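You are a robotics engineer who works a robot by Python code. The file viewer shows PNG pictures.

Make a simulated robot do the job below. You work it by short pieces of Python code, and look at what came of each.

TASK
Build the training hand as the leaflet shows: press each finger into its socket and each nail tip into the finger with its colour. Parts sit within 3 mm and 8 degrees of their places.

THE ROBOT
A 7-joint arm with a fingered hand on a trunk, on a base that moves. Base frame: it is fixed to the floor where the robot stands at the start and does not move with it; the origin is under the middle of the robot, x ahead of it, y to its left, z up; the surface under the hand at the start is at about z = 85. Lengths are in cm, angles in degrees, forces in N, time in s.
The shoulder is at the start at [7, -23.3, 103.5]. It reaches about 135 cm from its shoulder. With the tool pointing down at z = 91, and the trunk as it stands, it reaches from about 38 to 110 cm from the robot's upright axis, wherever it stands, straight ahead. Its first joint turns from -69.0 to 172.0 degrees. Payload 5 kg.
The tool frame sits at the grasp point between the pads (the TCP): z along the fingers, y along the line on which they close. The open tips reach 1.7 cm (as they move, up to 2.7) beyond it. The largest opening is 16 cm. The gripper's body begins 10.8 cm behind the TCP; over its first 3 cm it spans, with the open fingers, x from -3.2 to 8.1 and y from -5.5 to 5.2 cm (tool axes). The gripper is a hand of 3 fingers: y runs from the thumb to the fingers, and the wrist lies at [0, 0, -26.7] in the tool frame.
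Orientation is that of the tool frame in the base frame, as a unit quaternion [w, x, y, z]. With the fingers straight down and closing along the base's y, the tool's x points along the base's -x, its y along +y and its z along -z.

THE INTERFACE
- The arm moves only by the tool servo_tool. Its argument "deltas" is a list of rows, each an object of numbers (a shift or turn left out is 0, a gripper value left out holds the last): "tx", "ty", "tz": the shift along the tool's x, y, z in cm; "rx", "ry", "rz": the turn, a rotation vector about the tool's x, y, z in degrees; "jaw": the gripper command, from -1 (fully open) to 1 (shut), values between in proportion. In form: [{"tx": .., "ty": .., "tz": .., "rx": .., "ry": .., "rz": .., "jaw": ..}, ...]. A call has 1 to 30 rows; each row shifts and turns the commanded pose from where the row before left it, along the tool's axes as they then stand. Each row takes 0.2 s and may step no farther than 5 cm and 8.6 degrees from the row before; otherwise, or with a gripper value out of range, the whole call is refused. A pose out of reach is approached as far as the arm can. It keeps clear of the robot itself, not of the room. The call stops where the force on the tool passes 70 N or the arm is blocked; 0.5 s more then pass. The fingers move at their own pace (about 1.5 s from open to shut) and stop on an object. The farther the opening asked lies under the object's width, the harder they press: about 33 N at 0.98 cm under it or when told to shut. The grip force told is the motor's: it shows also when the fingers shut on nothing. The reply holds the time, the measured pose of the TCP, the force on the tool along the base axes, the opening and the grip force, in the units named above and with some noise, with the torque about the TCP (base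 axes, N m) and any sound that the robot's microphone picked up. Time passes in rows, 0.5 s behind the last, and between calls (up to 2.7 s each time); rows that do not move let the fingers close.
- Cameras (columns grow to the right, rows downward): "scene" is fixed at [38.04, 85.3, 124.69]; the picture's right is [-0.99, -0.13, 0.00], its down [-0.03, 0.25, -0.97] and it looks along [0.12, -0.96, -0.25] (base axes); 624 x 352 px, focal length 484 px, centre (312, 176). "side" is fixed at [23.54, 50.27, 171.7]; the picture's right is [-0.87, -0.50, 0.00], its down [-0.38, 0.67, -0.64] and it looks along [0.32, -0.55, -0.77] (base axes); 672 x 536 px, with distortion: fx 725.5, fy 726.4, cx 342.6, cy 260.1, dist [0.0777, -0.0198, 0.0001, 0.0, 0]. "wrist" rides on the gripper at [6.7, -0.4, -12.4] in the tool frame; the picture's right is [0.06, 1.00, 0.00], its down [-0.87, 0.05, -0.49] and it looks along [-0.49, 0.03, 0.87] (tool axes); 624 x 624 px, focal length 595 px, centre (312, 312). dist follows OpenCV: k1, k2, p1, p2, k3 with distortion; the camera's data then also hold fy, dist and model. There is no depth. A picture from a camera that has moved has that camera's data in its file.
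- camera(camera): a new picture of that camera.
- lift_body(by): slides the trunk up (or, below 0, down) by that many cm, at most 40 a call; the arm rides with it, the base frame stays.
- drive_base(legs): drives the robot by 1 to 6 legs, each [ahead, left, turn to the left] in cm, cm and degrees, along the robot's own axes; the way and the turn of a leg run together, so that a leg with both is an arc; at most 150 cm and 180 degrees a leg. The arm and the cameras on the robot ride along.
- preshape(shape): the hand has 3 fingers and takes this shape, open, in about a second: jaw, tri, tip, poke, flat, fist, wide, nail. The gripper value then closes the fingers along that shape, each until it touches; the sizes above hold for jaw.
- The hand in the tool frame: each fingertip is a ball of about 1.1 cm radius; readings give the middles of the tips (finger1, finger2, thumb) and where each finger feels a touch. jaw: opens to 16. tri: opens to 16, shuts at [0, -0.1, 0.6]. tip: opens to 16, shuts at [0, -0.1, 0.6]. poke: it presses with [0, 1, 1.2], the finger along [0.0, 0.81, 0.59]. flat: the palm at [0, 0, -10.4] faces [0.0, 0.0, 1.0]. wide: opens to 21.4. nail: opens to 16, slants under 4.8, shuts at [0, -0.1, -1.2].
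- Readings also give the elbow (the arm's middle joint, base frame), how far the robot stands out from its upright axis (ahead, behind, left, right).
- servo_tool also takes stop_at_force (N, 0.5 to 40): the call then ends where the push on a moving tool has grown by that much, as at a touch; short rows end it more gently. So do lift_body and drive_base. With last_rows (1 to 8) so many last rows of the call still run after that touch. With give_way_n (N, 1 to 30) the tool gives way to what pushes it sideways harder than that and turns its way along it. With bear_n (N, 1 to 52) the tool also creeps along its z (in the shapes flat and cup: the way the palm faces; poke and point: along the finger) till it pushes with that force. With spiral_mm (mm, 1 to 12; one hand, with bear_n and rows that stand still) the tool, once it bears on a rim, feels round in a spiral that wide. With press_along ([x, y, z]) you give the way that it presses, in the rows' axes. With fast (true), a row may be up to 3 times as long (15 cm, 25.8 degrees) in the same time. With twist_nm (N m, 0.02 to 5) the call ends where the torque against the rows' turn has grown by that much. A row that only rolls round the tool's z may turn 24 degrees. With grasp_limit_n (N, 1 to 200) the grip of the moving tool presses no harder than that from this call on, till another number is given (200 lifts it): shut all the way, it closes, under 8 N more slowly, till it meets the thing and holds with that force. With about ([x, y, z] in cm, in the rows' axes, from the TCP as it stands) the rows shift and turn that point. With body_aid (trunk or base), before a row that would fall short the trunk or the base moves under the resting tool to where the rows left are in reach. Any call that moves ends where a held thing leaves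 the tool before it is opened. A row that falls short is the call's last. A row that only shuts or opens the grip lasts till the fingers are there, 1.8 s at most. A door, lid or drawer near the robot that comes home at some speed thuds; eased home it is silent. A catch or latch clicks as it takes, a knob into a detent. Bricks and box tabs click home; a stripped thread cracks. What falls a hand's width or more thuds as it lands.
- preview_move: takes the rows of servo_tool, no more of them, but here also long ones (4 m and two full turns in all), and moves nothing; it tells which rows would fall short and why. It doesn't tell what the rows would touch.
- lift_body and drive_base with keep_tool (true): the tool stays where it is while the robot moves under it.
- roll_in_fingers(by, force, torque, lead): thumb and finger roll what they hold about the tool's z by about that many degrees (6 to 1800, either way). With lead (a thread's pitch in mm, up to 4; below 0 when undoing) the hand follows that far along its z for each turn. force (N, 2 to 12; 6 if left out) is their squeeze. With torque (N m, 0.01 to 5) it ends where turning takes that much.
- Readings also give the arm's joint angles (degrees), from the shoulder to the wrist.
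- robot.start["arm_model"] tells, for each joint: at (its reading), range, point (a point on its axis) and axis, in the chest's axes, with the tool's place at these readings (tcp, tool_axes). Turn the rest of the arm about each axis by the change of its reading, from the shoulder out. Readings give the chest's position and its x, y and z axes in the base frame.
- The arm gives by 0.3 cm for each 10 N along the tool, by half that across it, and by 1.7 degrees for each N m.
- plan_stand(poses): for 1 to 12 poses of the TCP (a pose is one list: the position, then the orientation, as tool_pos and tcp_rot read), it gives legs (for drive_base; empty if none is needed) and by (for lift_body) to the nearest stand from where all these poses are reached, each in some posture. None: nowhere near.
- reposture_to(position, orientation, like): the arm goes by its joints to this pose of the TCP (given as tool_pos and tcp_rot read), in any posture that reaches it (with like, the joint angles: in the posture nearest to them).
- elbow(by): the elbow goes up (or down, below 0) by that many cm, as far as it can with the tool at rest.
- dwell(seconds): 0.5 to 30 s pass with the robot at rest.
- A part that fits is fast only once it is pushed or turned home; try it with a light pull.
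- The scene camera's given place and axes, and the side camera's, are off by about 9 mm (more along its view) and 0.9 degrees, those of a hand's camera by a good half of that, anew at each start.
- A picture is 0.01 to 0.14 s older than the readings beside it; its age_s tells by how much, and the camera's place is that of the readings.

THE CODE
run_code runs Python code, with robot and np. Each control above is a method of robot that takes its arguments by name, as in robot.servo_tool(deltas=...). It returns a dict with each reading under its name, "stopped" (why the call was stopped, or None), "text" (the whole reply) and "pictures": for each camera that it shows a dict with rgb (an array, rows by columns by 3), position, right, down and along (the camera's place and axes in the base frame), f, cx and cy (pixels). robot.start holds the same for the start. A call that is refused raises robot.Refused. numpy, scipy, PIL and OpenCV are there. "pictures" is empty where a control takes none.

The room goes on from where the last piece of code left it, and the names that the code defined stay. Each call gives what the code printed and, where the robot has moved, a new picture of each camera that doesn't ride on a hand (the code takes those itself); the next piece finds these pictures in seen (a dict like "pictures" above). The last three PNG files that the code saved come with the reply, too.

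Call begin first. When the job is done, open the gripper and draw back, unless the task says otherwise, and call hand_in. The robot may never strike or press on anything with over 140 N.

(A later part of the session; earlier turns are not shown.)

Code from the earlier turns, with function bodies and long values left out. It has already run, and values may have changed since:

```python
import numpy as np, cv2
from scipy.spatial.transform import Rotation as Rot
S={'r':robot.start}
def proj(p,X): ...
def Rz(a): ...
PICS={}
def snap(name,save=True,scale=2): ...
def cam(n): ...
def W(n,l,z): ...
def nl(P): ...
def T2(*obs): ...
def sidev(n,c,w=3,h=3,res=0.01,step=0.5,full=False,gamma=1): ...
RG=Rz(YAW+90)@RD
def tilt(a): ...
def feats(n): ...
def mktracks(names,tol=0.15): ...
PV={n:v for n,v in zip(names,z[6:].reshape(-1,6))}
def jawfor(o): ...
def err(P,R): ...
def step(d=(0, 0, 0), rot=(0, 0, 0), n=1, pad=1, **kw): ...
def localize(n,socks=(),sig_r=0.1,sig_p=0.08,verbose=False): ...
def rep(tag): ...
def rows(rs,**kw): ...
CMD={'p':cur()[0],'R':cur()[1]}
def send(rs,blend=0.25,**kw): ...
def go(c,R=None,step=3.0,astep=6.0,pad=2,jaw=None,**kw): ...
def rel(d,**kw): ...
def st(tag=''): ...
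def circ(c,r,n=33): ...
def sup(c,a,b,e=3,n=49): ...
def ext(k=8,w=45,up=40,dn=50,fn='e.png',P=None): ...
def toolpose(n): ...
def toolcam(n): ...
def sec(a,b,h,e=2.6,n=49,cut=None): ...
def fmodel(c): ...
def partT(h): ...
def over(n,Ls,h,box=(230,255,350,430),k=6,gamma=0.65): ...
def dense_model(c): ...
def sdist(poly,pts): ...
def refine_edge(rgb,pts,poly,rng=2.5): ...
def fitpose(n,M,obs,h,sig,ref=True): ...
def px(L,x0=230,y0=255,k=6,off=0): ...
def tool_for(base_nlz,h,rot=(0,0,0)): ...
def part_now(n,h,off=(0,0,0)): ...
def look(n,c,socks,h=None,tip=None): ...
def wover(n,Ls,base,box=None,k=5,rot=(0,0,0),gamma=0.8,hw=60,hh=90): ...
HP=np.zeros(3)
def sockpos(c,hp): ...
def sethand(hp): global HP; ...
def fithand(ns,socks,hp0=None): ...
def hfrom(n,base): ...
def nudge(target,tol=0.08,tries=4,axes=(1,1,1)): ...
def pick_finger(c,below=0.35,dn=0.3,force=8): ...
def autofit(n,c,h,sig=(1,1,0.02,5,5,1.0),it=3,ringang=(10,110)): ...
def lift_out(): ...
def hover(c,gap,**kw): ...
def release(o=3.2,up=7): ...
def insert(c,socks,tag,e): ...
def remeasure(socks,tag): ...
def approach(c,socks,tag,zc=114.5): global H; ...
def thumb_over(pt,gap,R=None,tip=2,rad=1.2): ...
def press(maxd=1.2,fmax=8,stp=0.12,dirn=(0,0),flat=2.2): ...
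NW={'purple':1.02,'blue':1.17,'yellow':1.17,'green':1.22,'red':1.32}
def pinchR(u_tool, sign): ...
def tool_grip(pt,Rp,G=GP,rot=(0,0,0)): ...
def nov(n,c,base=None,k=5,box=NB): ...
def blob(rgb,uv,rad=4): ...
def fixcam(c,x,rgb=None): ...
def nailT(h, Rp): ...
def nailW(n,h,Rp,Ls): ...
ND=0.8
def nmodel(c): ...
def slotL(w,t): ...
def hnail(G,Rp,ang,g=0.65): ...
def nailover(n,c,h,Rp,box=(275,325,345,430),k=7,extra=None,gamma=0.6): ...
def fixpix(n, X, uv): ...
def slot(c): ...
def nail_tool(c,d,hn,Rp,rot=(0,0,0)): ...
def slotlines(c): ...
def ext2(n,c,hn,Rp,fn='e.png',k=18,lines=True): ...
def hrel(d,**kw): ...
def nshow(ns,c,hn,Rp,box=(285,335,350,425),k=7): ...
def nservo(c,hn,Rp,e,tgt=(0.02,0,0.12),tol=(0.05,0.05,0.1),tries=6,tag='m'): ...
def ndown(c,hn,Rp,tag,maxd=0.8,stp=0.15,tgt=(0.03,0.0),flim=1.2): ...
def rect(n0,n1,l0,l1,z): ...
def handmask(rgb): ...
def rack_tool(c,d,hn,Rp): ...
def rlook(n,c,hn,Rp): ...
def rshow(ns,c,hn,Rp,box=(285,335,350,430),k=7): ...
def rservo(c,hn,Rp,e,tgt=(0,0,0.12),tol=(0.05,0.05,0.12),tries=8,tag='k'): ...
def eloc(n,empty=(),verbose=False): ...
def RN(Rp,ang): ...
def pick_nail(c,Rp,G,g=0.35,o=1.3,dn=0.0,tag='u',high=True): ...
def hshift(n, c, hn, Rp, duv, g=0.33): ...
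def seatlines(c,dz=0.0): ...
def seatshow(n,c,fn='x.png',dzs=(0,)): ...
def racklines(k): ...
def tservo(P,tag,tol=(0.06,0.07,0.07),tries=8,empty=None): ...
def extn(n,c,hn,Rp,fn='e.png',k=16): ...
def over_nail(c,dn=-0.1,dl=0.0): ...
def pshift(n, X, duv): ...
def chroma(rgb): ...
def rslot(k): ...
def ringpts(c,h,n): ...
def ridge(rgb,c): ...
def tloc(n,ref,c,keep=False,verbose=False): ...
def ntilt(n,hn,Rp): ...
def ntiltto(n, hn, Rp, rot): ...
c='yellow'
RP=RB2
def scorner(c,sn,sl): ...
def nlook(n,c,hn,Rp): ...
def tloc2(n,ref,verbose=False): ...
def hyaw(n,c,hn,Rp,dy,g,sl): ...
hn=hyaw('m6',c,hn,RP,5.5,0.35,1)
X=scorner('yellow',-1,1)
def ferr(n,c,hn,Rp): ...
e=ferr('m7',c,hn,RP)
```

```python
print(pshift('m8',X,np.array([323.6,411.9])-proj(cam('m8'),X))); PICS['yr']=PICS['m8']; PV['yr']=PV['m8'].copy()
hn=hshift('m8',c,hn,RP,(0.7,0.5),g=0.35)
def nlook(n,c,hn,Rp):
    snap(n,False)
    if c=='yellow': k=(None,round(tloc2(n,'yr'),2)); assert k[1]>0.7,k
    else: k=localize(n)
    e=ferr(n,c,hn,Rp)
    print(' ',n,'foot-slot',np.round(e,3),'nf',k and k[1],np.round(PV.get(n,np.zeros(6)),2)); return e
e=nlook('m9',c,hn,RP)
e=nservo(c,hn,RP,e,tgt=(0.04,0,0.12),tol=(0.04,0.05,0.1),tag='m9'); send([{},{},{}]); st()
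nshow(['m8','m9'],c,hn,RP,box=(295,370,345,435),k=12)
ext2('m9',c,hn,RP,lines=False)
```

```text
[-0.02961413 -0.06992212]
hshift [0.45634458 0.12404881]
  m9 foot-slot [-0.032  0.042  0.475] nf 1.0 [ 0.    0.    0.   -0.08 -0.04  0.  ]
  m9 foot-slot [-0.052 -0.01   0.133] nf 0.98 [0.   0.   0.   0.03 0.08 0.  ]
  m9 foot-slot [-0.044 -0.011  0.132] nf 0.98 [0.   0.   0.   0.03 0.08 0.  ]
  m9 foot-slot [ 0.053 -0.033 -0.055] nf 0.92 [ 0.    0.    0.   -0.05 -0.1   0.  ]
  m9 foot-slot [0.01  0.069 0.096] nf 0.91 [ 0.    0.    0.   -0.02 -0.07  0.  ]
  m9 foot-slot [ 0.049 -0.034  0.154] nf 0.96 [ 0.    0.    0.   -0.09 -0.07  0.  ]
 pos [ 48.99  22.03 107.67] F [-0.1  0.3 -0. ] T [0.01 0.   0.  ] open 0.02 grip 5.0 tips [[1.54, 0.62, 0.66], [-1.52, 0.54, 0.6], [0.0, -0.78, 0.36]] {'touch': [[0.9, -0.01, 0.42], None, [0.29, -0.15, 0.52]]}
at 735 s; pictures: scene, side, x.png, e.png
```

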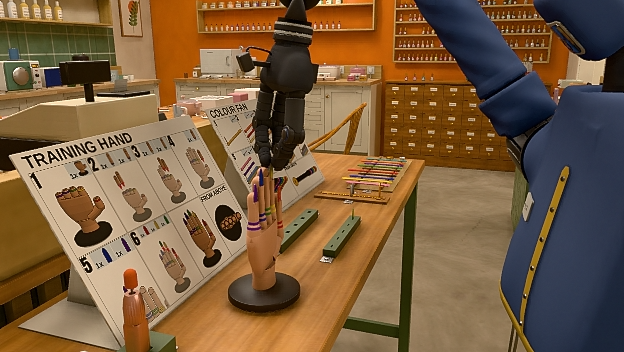

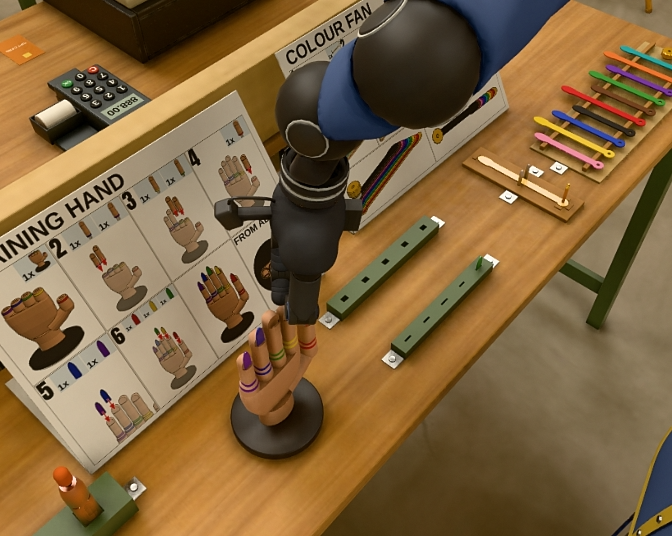

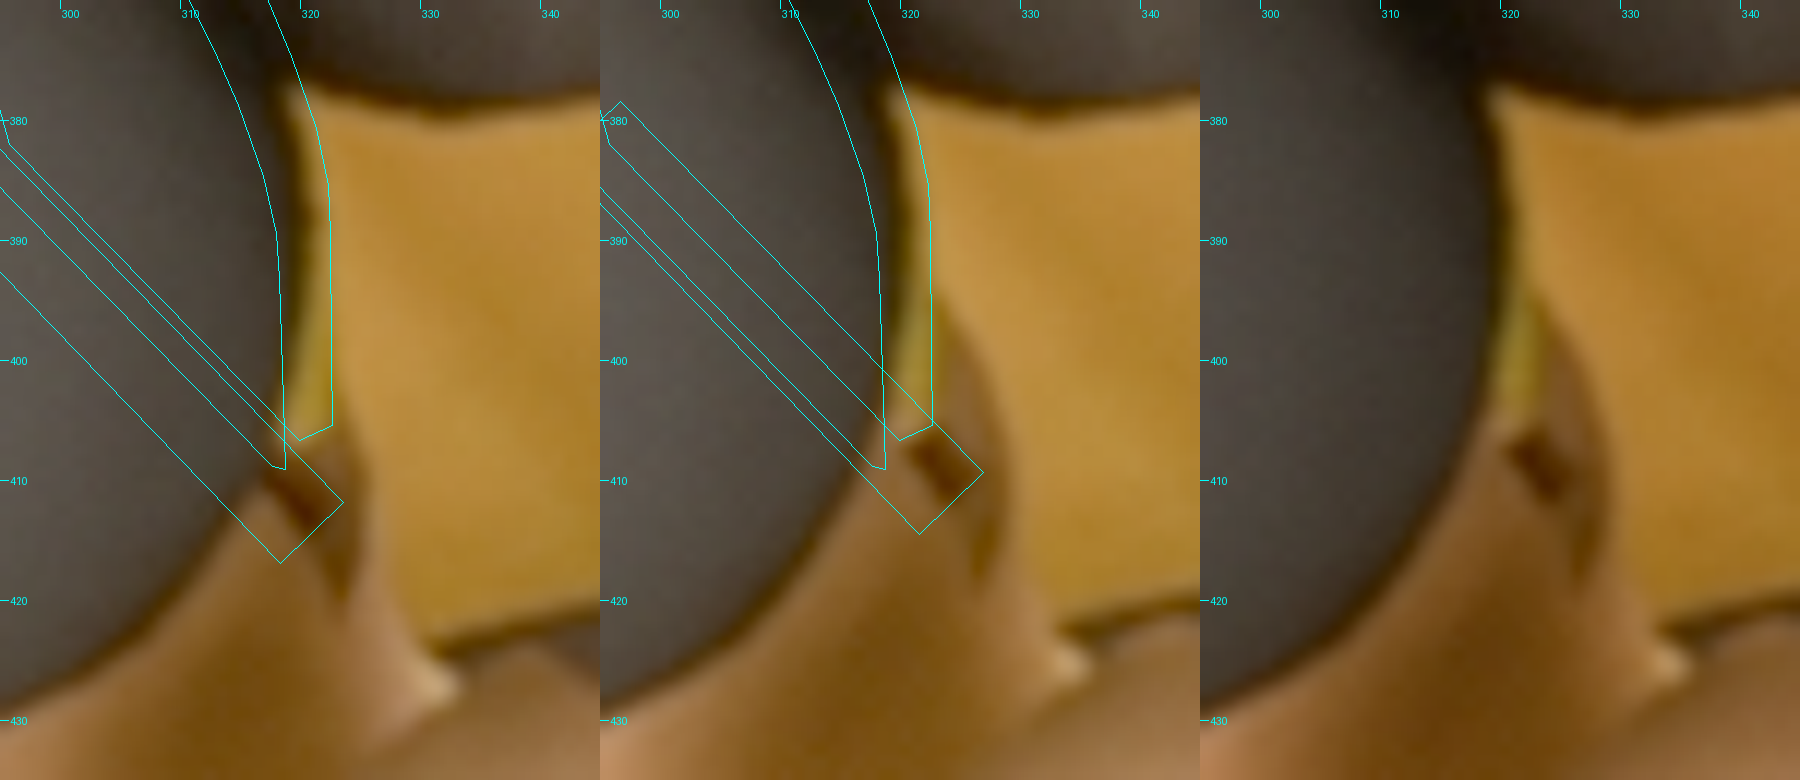

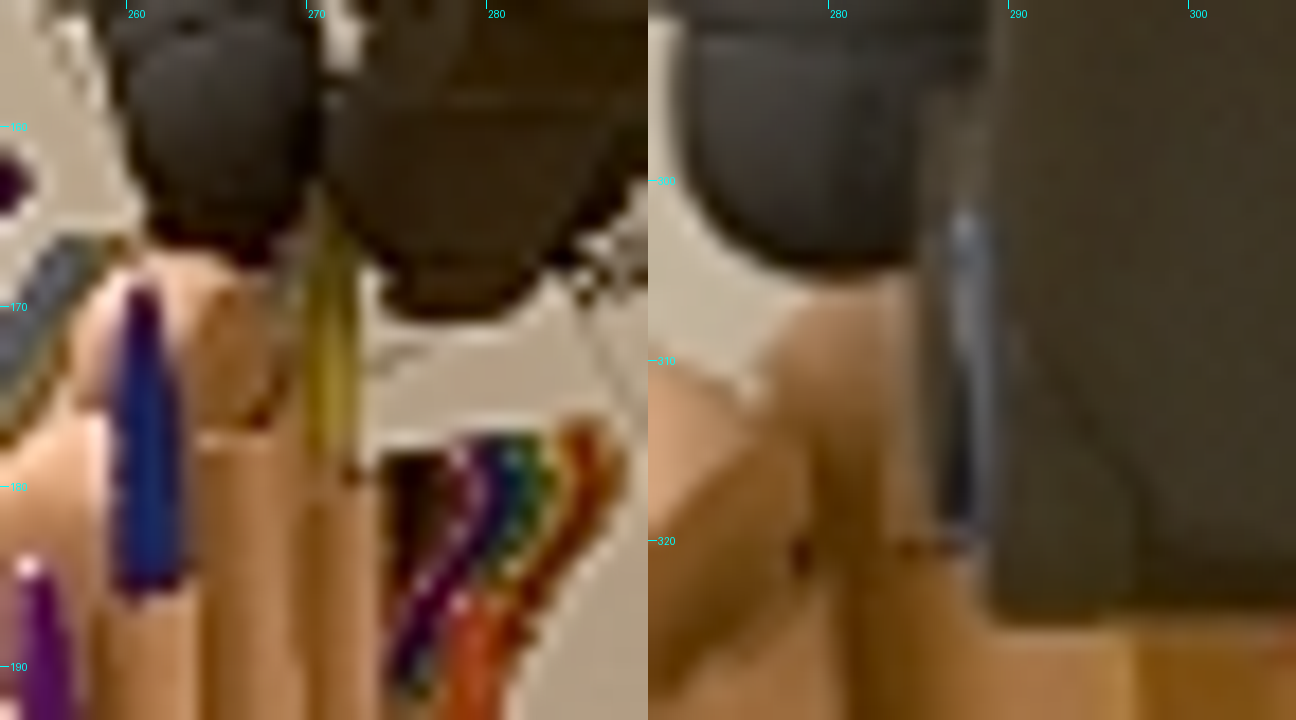

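```python
def ndown2(tag,n_steps,stp=0.13,dxy=(0,0),flim=1.2):
    ns=[]
    for i in range(n_steps):
        hrel((dxy[0],dxy[1],-stp),pad=4); st(); n=tag+str(i); snap(n,False)
        q=tloc2(n,'yr') if c=='yellow' else localize(n); print('  ',np.round(ferr(n,c,hn,RP),3),q); ns.append(n)
        if np.linalg.norm(S['r']['mean force'])>flim: break
    return ns
ns=ndown2('d',4,dxy=(0.003,0.005))
nshow(ns,c,hn,RP,box=(300,370,340,425),k=10)
ext2(ns[-1],c,hn,RP,lines=False)
```

```text
pos [ 48.98  22.16 107.66] F [ 0.   0.2 -0.2] T [ 0.01 -0.02  0.  ] open 0.02 grip 5.2 tips [[1.54, 0.62, 0.66], [-1.52, 0.54, 0.6], [0.0, -0.78, 0.36]] {'touch': [[0.96, 0.04, 0.42], None, [0.24, -0.1, 0.52]]}
   [ 0.059 -0.027  0.115] 0.9469971561720499
 pos [ 48.98  21.99 107.55] F [-0.1  0.1 -0.2] T [ 0.03 -0.03 -0.04] open 0.02 grip 5.8 tips [[1.54, 0.62, 0.66], [-1.52, 0.54, 0.6], [0.0, -0.78, 0.36]] {'touch': [[0.88, -0.07, 0.45], None, [0.24, -0.07, 0.46]]}
   [ 0.083 -0.042  0.066] 0.9327514025068442
 pos [ 48.99  22.   107.41] F [-0.4  0.   0.2] T [-0.01  0.02  0.  ] open 0.02 grip 4.9 tips [[1.54, 0.62, 0.66], [-1.52, 0.54, 0.6], [0.0, -0.78, 0.36]] {'touch': [[0.93, -0.03, 0.4], None, [0.32, -0.06, 0.46]]}
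   [ 0.086 -0.065 -0.123] 0.9236915777124237
 pos [ 49.02  21.95 107.21] F [-0.1  0.   0.3] T [-0.01 -0.    0.05] open 0.02 grip 5.1 tips [[1.54, 0.62, 0.66], [-1.52, 0.54, 0.6], [0.0, -0.78, 0.36]] {'touch': [[0.93, 0.05, 0.48], None, [0.26, -0.13, 0.42]]}
   [ 0.071 -0.062 -0.279] 0.9005785581019968
at 739 s; pictures: scene, side, x.png, e.png
```

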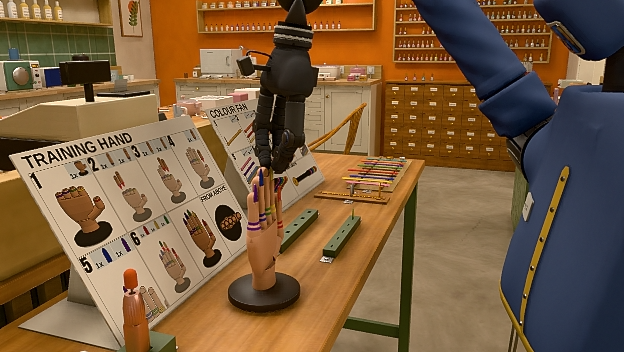

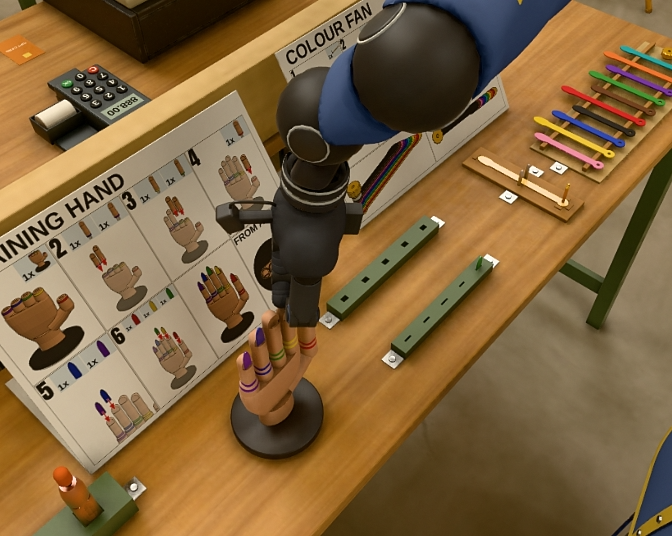

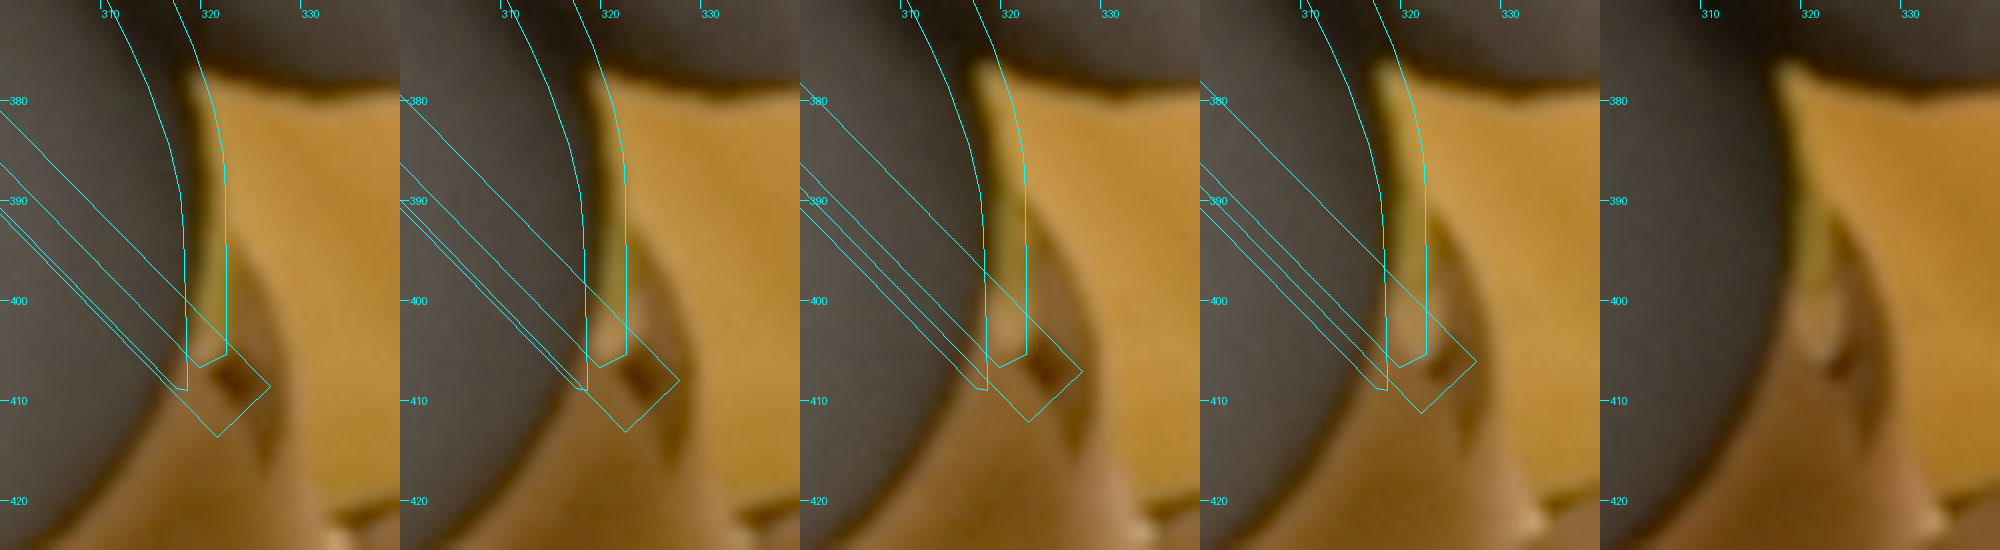

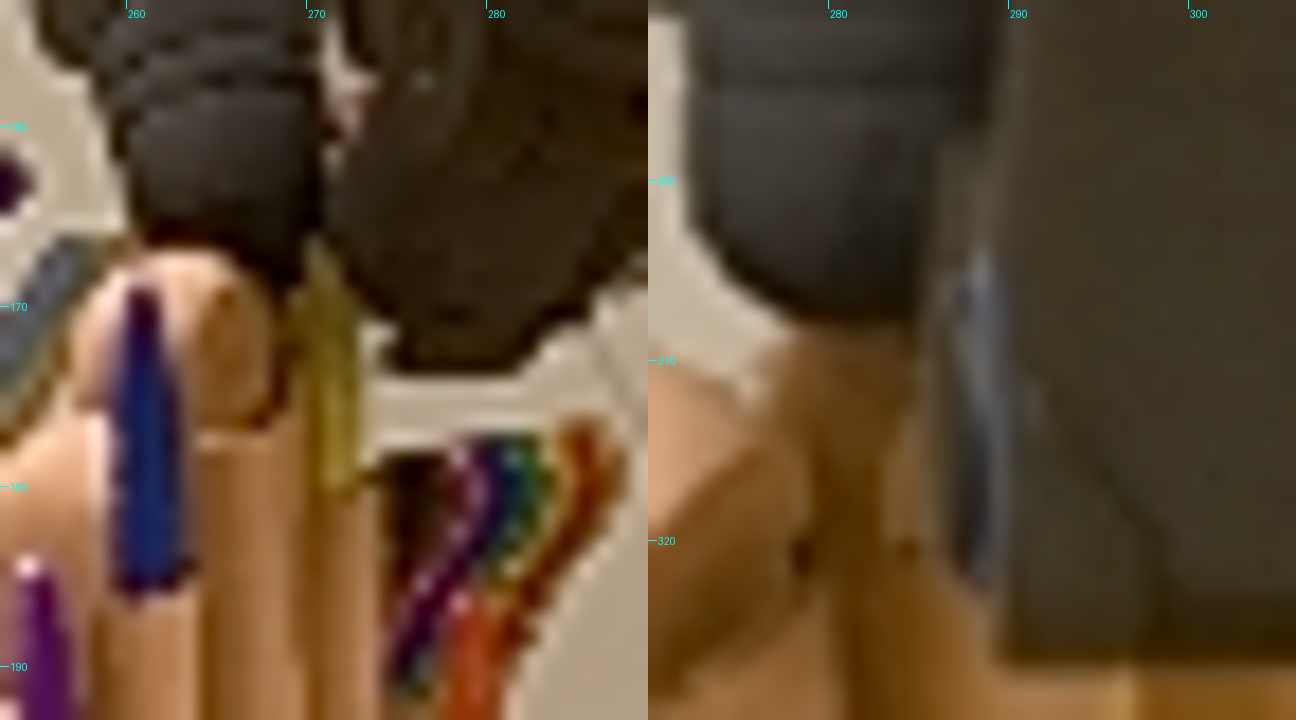

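```python
ns=ndown2('e',3,stp=0.1,dxy=(0.01,0.015),flim=0.8)
nshow(ns,c,hn,RP,box=(285,340,340,425),k=8)
ext2(ns[-1],c,hn,RP,lines=False)
```

```text
pos [ 49.02  21.92 107.16] F [0.3 0.3 1.6] T [ 0.05 -0.05  0.01] open 0.02 grip 5.0 tips [[1.54, 0.62, 0.66], [-1.52, 0.54, 0.6], [0.0, -0.78, 0.36]] {'touch': [[1.04, 0.1, 0.95], None, [0.32, -0.13, 0.5]]}
   [ 0.075 -0.072 -0.323] 0.919676731808043
at 740 s; pictures: scene, side, x.png, e.png
```

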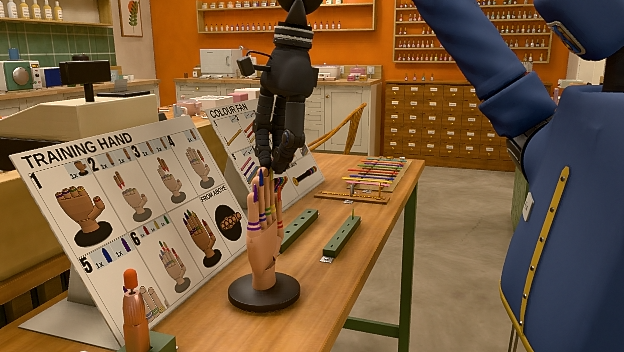

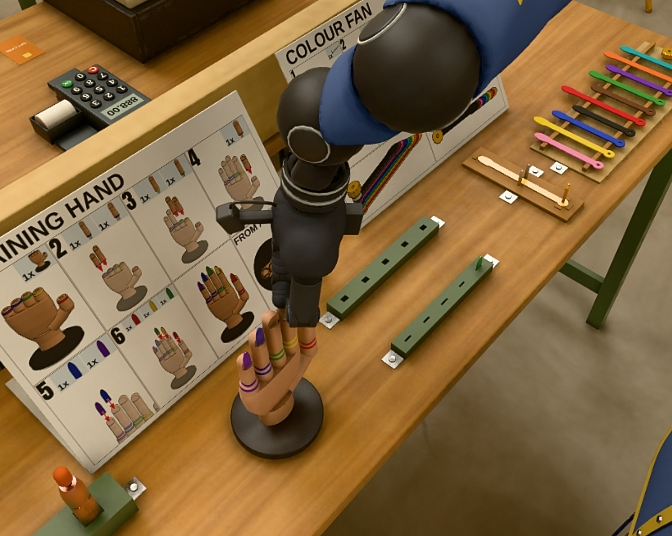

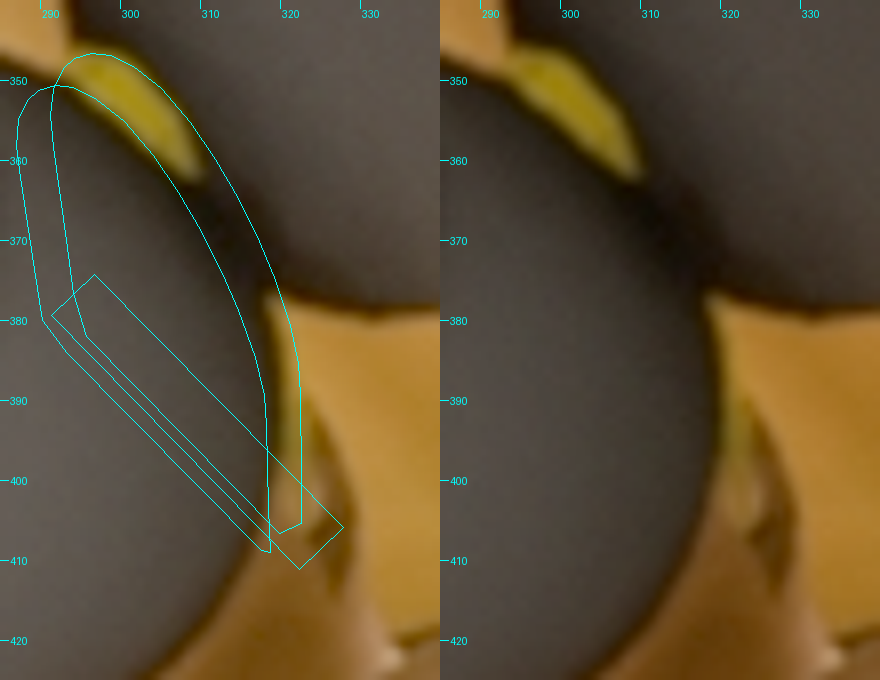

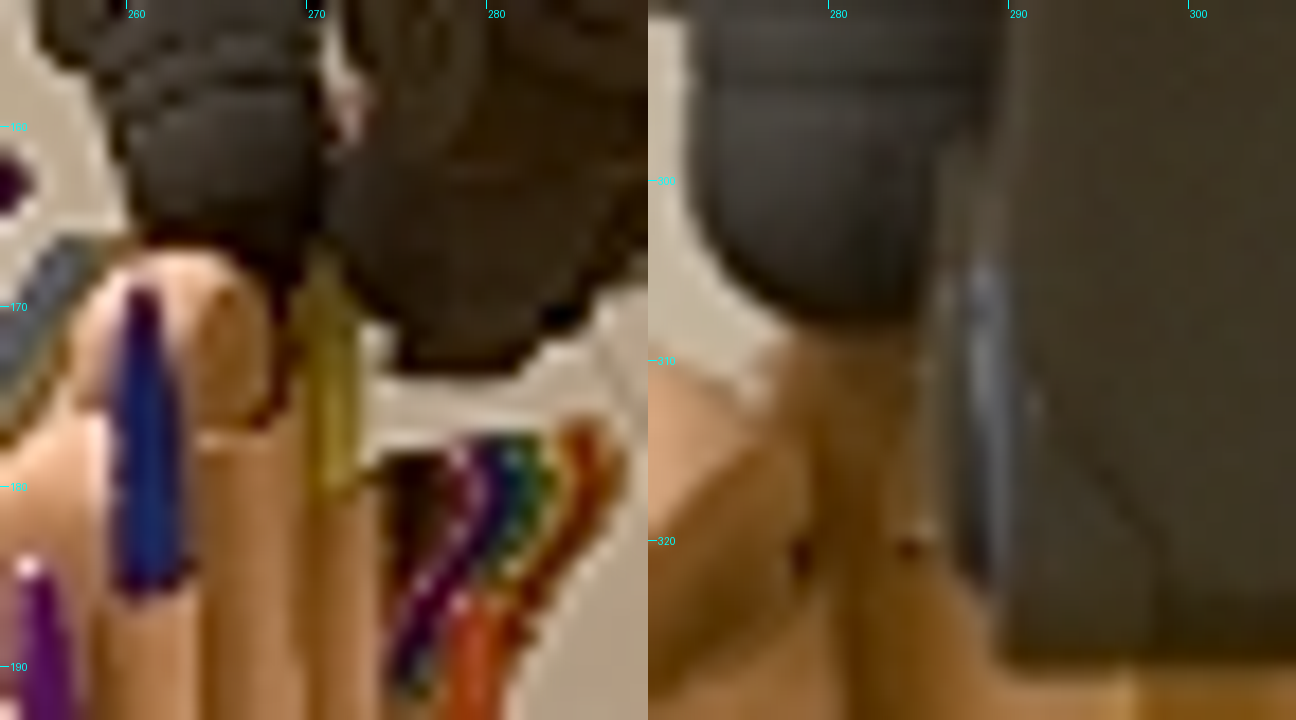

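```python
hrel((0.02,0.03,0.03),pad=4); st()
send([{'jaw':jawfor(0.36)},{},{},{}]); st(); snap('d5',False); print(tloc2('d5','yr'))
nshow(['d5'],c,hn,RP,box=(265,330,365,440),k=7)
ext2('d5',c,hn,RP,lines=False)
```

```text
pos [ 48.99  21.99 107.17] F [-0.3 -0.3  0.2] T [ 0.02  0.   -0.02] open 0.02 grip 5.1 tips [[1.54, 0.62, 0.66], [-1.52, 0.54, 0.6], [0.0, -0.78, 0.36]] {'touch': [[1.01, 0.12, 0.67], None, [0.28, -0.06, 0.52]]}
 pos [ 48.99  21.99 107.16] F [-0.2  0.2  0.2] T [ 0.02  0.   -0.02] open 0.48 grip 0.1 tips [[1.48, 1.24, 0.62], [-1.43, 1.2, 0.59], [0.01, -1.3, 0.38]] {}
0.8596862988391745
at 743 s; pictures: scene, side, x.png, e.png
```

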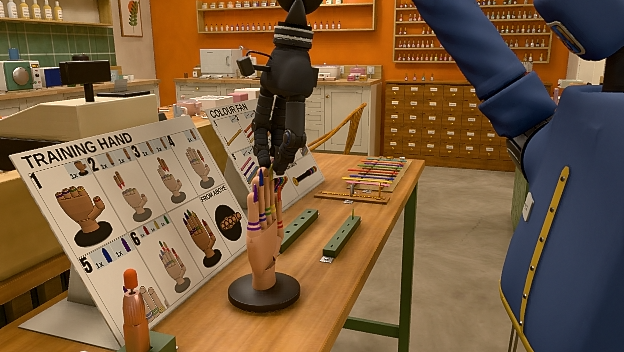

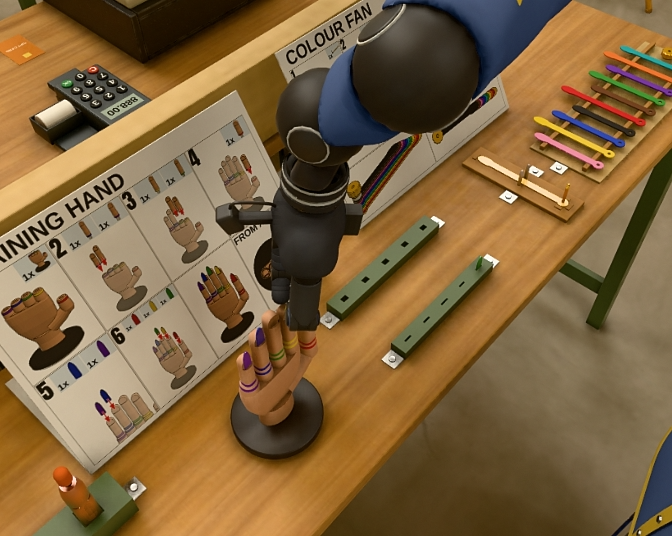

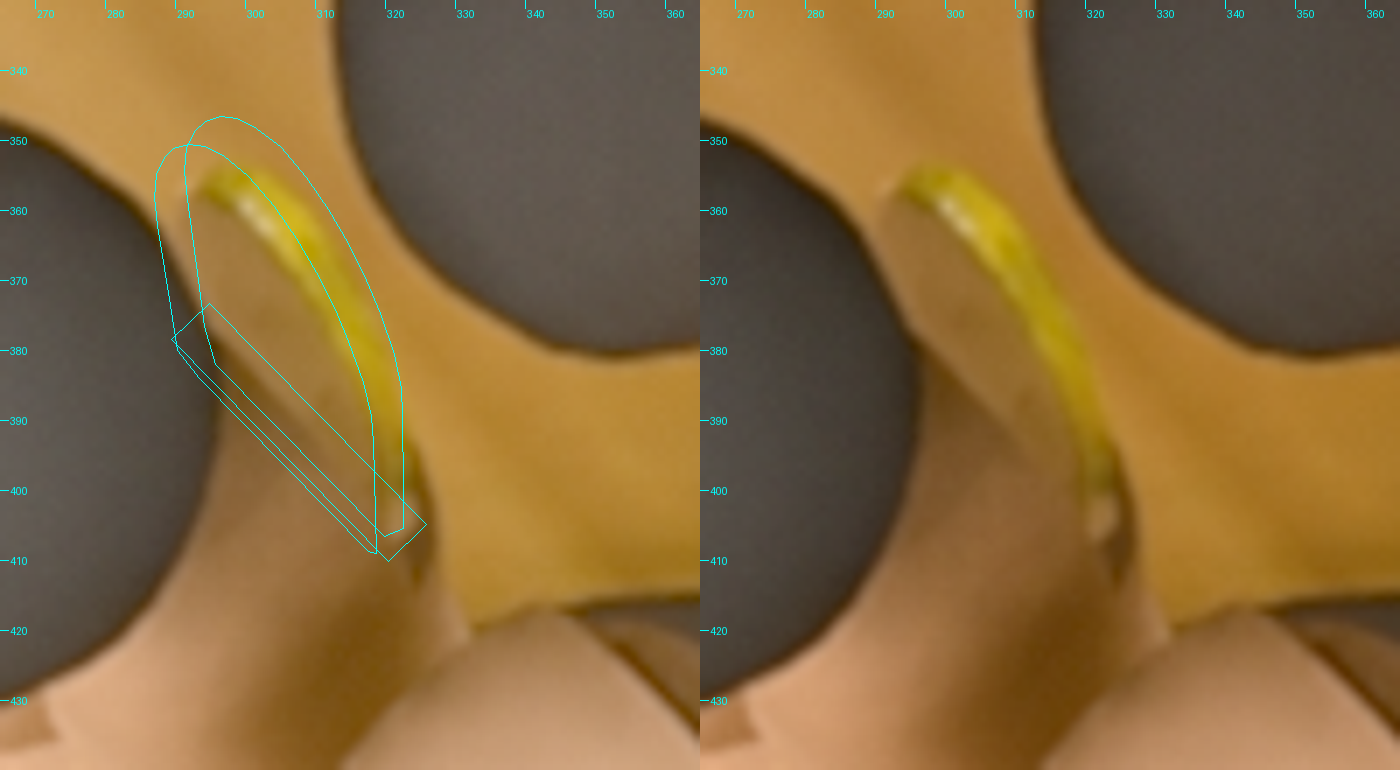

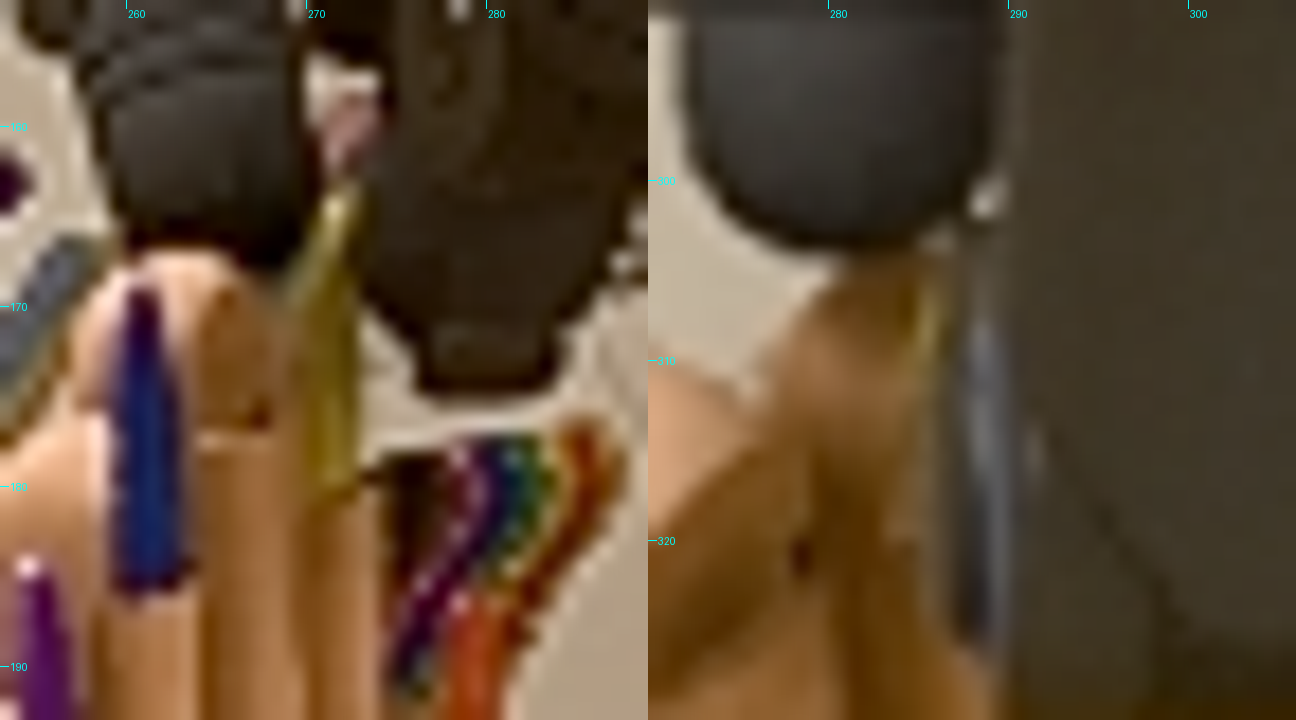

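```python
rel((-0.05,0,2.0),step=0.4,stop_at_force=3); rel((0,0,4.5),step=1.0,pad=3); st()
snap('w0',False); seatshow('w0',c,'s.png')
print(Rot.from_matrix(RG@CMD['R'].T).as_rotvec(degrees=True))
over_nail(c,-0.15); print(S['r']['joint angles']); seatshow('w1',c)
```

```text
pos [ 48.94  22.13 113.83] F [0.  0.1 0.4] T [-0.01  0.02  0.  ] open 0.47 grip 0.1 tips [[1.48, 1.24, 0.62], [-1.52, 1.26, 0.72], [-0.06, -1.38, 0.36]] {}
[   9.68798005    6.31765585 -136.97095222]
err [-0.06  0.11  0.  ] 42
err [ 0.01 -0.01  0.02] 36
 pos [ 45.94  22.57 108.98] F [0.2 0.  0. ] T [ 0.01 -0.02 -0.02] open 4.99 grip 0.0 tips [[1.48, 3.6, 0.57], [-1.51, 3.58, 0.76], [-0.04, -3.69, 0.56]] {}
[146.2, 9.2, -108.1, 104.4, -66.2, 51.4, 19.5]
at 757 s; pictures: scene, side, s.png, x.png
```

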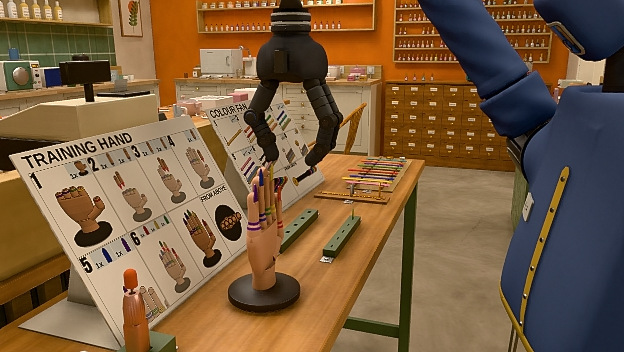

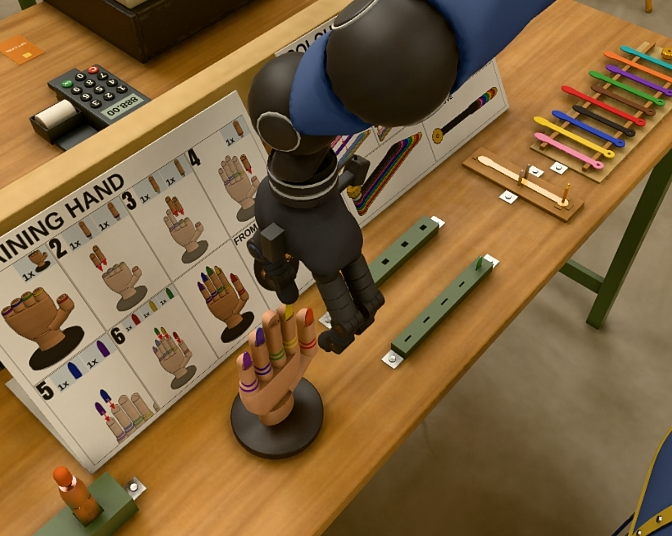

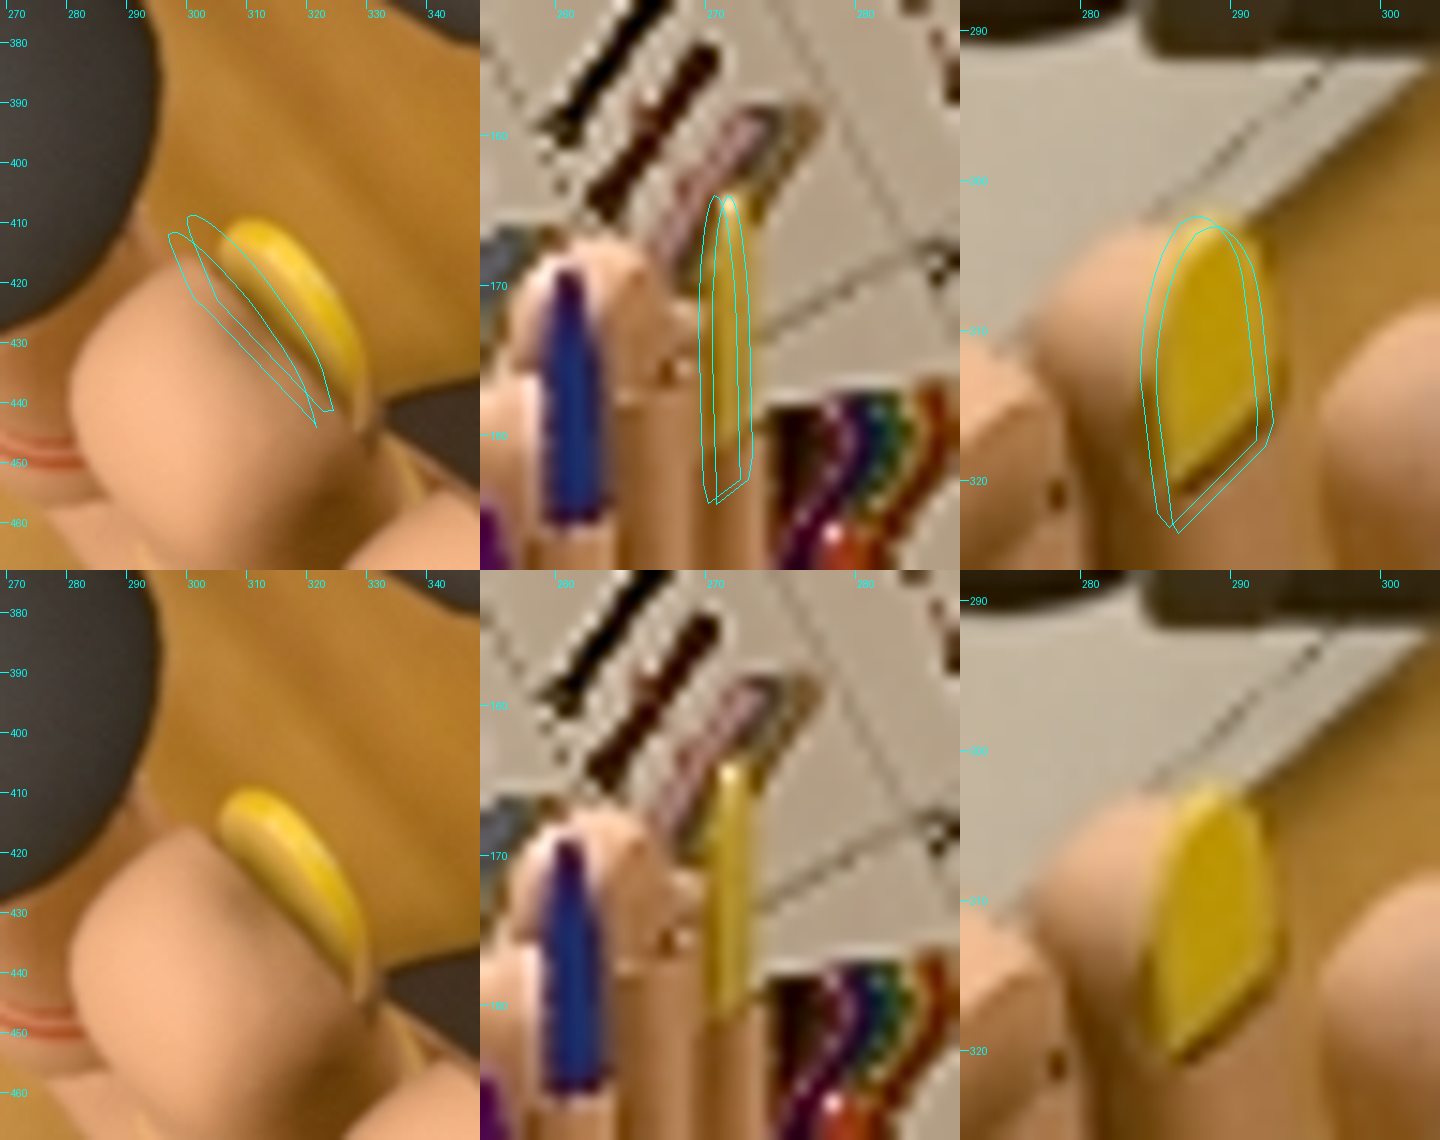

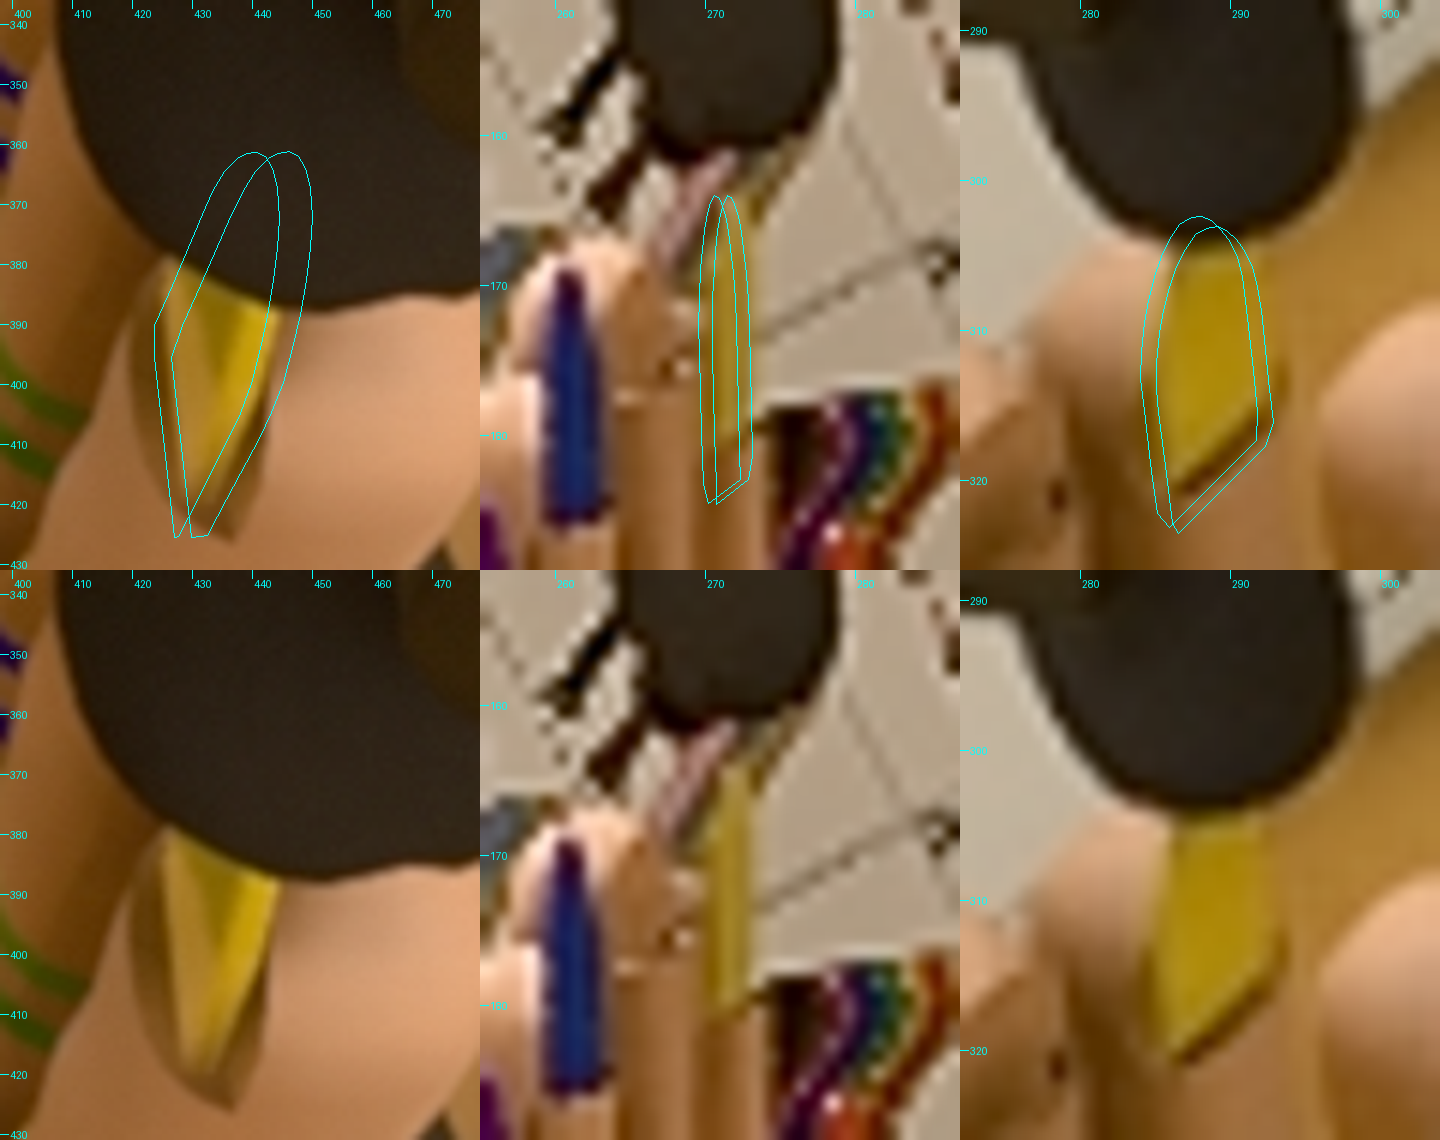

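```python
hrel((-0.04,0,-0.2),pad=3); st()
ok=press(maxd=1.0,fmax=8); print(ok)
if ok:
    rel((0,0,1.5),step=0.5,pad=2); rel((0,0,3.5),step=1.5,pad=2); st()
snap('w2',False); print(localize('w2')); seatshow('w2',c)
```

```text
pos [ 45.81  22.74 108.82] F [ 0.1 -0.3 -0.4] T [-0.01  0.01 -0.02] open 4.99 grip 0.2 tips [[1.48, 3.6, 0.57], [-1.51, 3.58, 0.76], [-0.04, -3.69, 0.56]] {}
 pos [ 45.9   22.55 108.63] F [ 0.  -0.3  0. ] T [-0.   -0.04  0.  ] open 4.99 grip 0.0 tips [[1.48, 3.6, 0.57], [-1.51, 3.58, 0.76], [-0.04, -3.69, 0.56]] {}
 pos [ 46.01  22.61 108.63] F [ 0.  -0.3 -0.1] T [-0.01 -0.01 -0.02] open 4.99 grip 0.0 tips [[1.48, 3.6, 0.57], [-1.51, 3.58, 0.76], [-0.04, -3.69, 0.56]] {}
SOUND snap
 pos [ 45.8   22.56 108.6 ] F [ 0.3 -0.1  2.6] T [ 0.02 -0.14  0.02] open 4.99 grip 0.1 tips [[1.48, 3.6, 0.57], [-1.51, 3.58, 0.76], [-0.04, -3.69, 0.56]] {'touch': [None, None, [0.01, -3.7, 1.57]], 'heard': 'snap'}
True
 pos [ 45.81  22.66 113.54] F [ 0.5 -0.4  0.4] T [0.01 0.   0.  ] open 4.94 grip 0.1 tips [[1.48, 3.6, 0.57], [-1.51, 3.58, 0.76], [-0.04, -3.69, 0.56]] {}
(array([ 49.48386708,  12.61782687, 113.61865742]), 64)
at 763 s; pictures: scene, side, x.png
```

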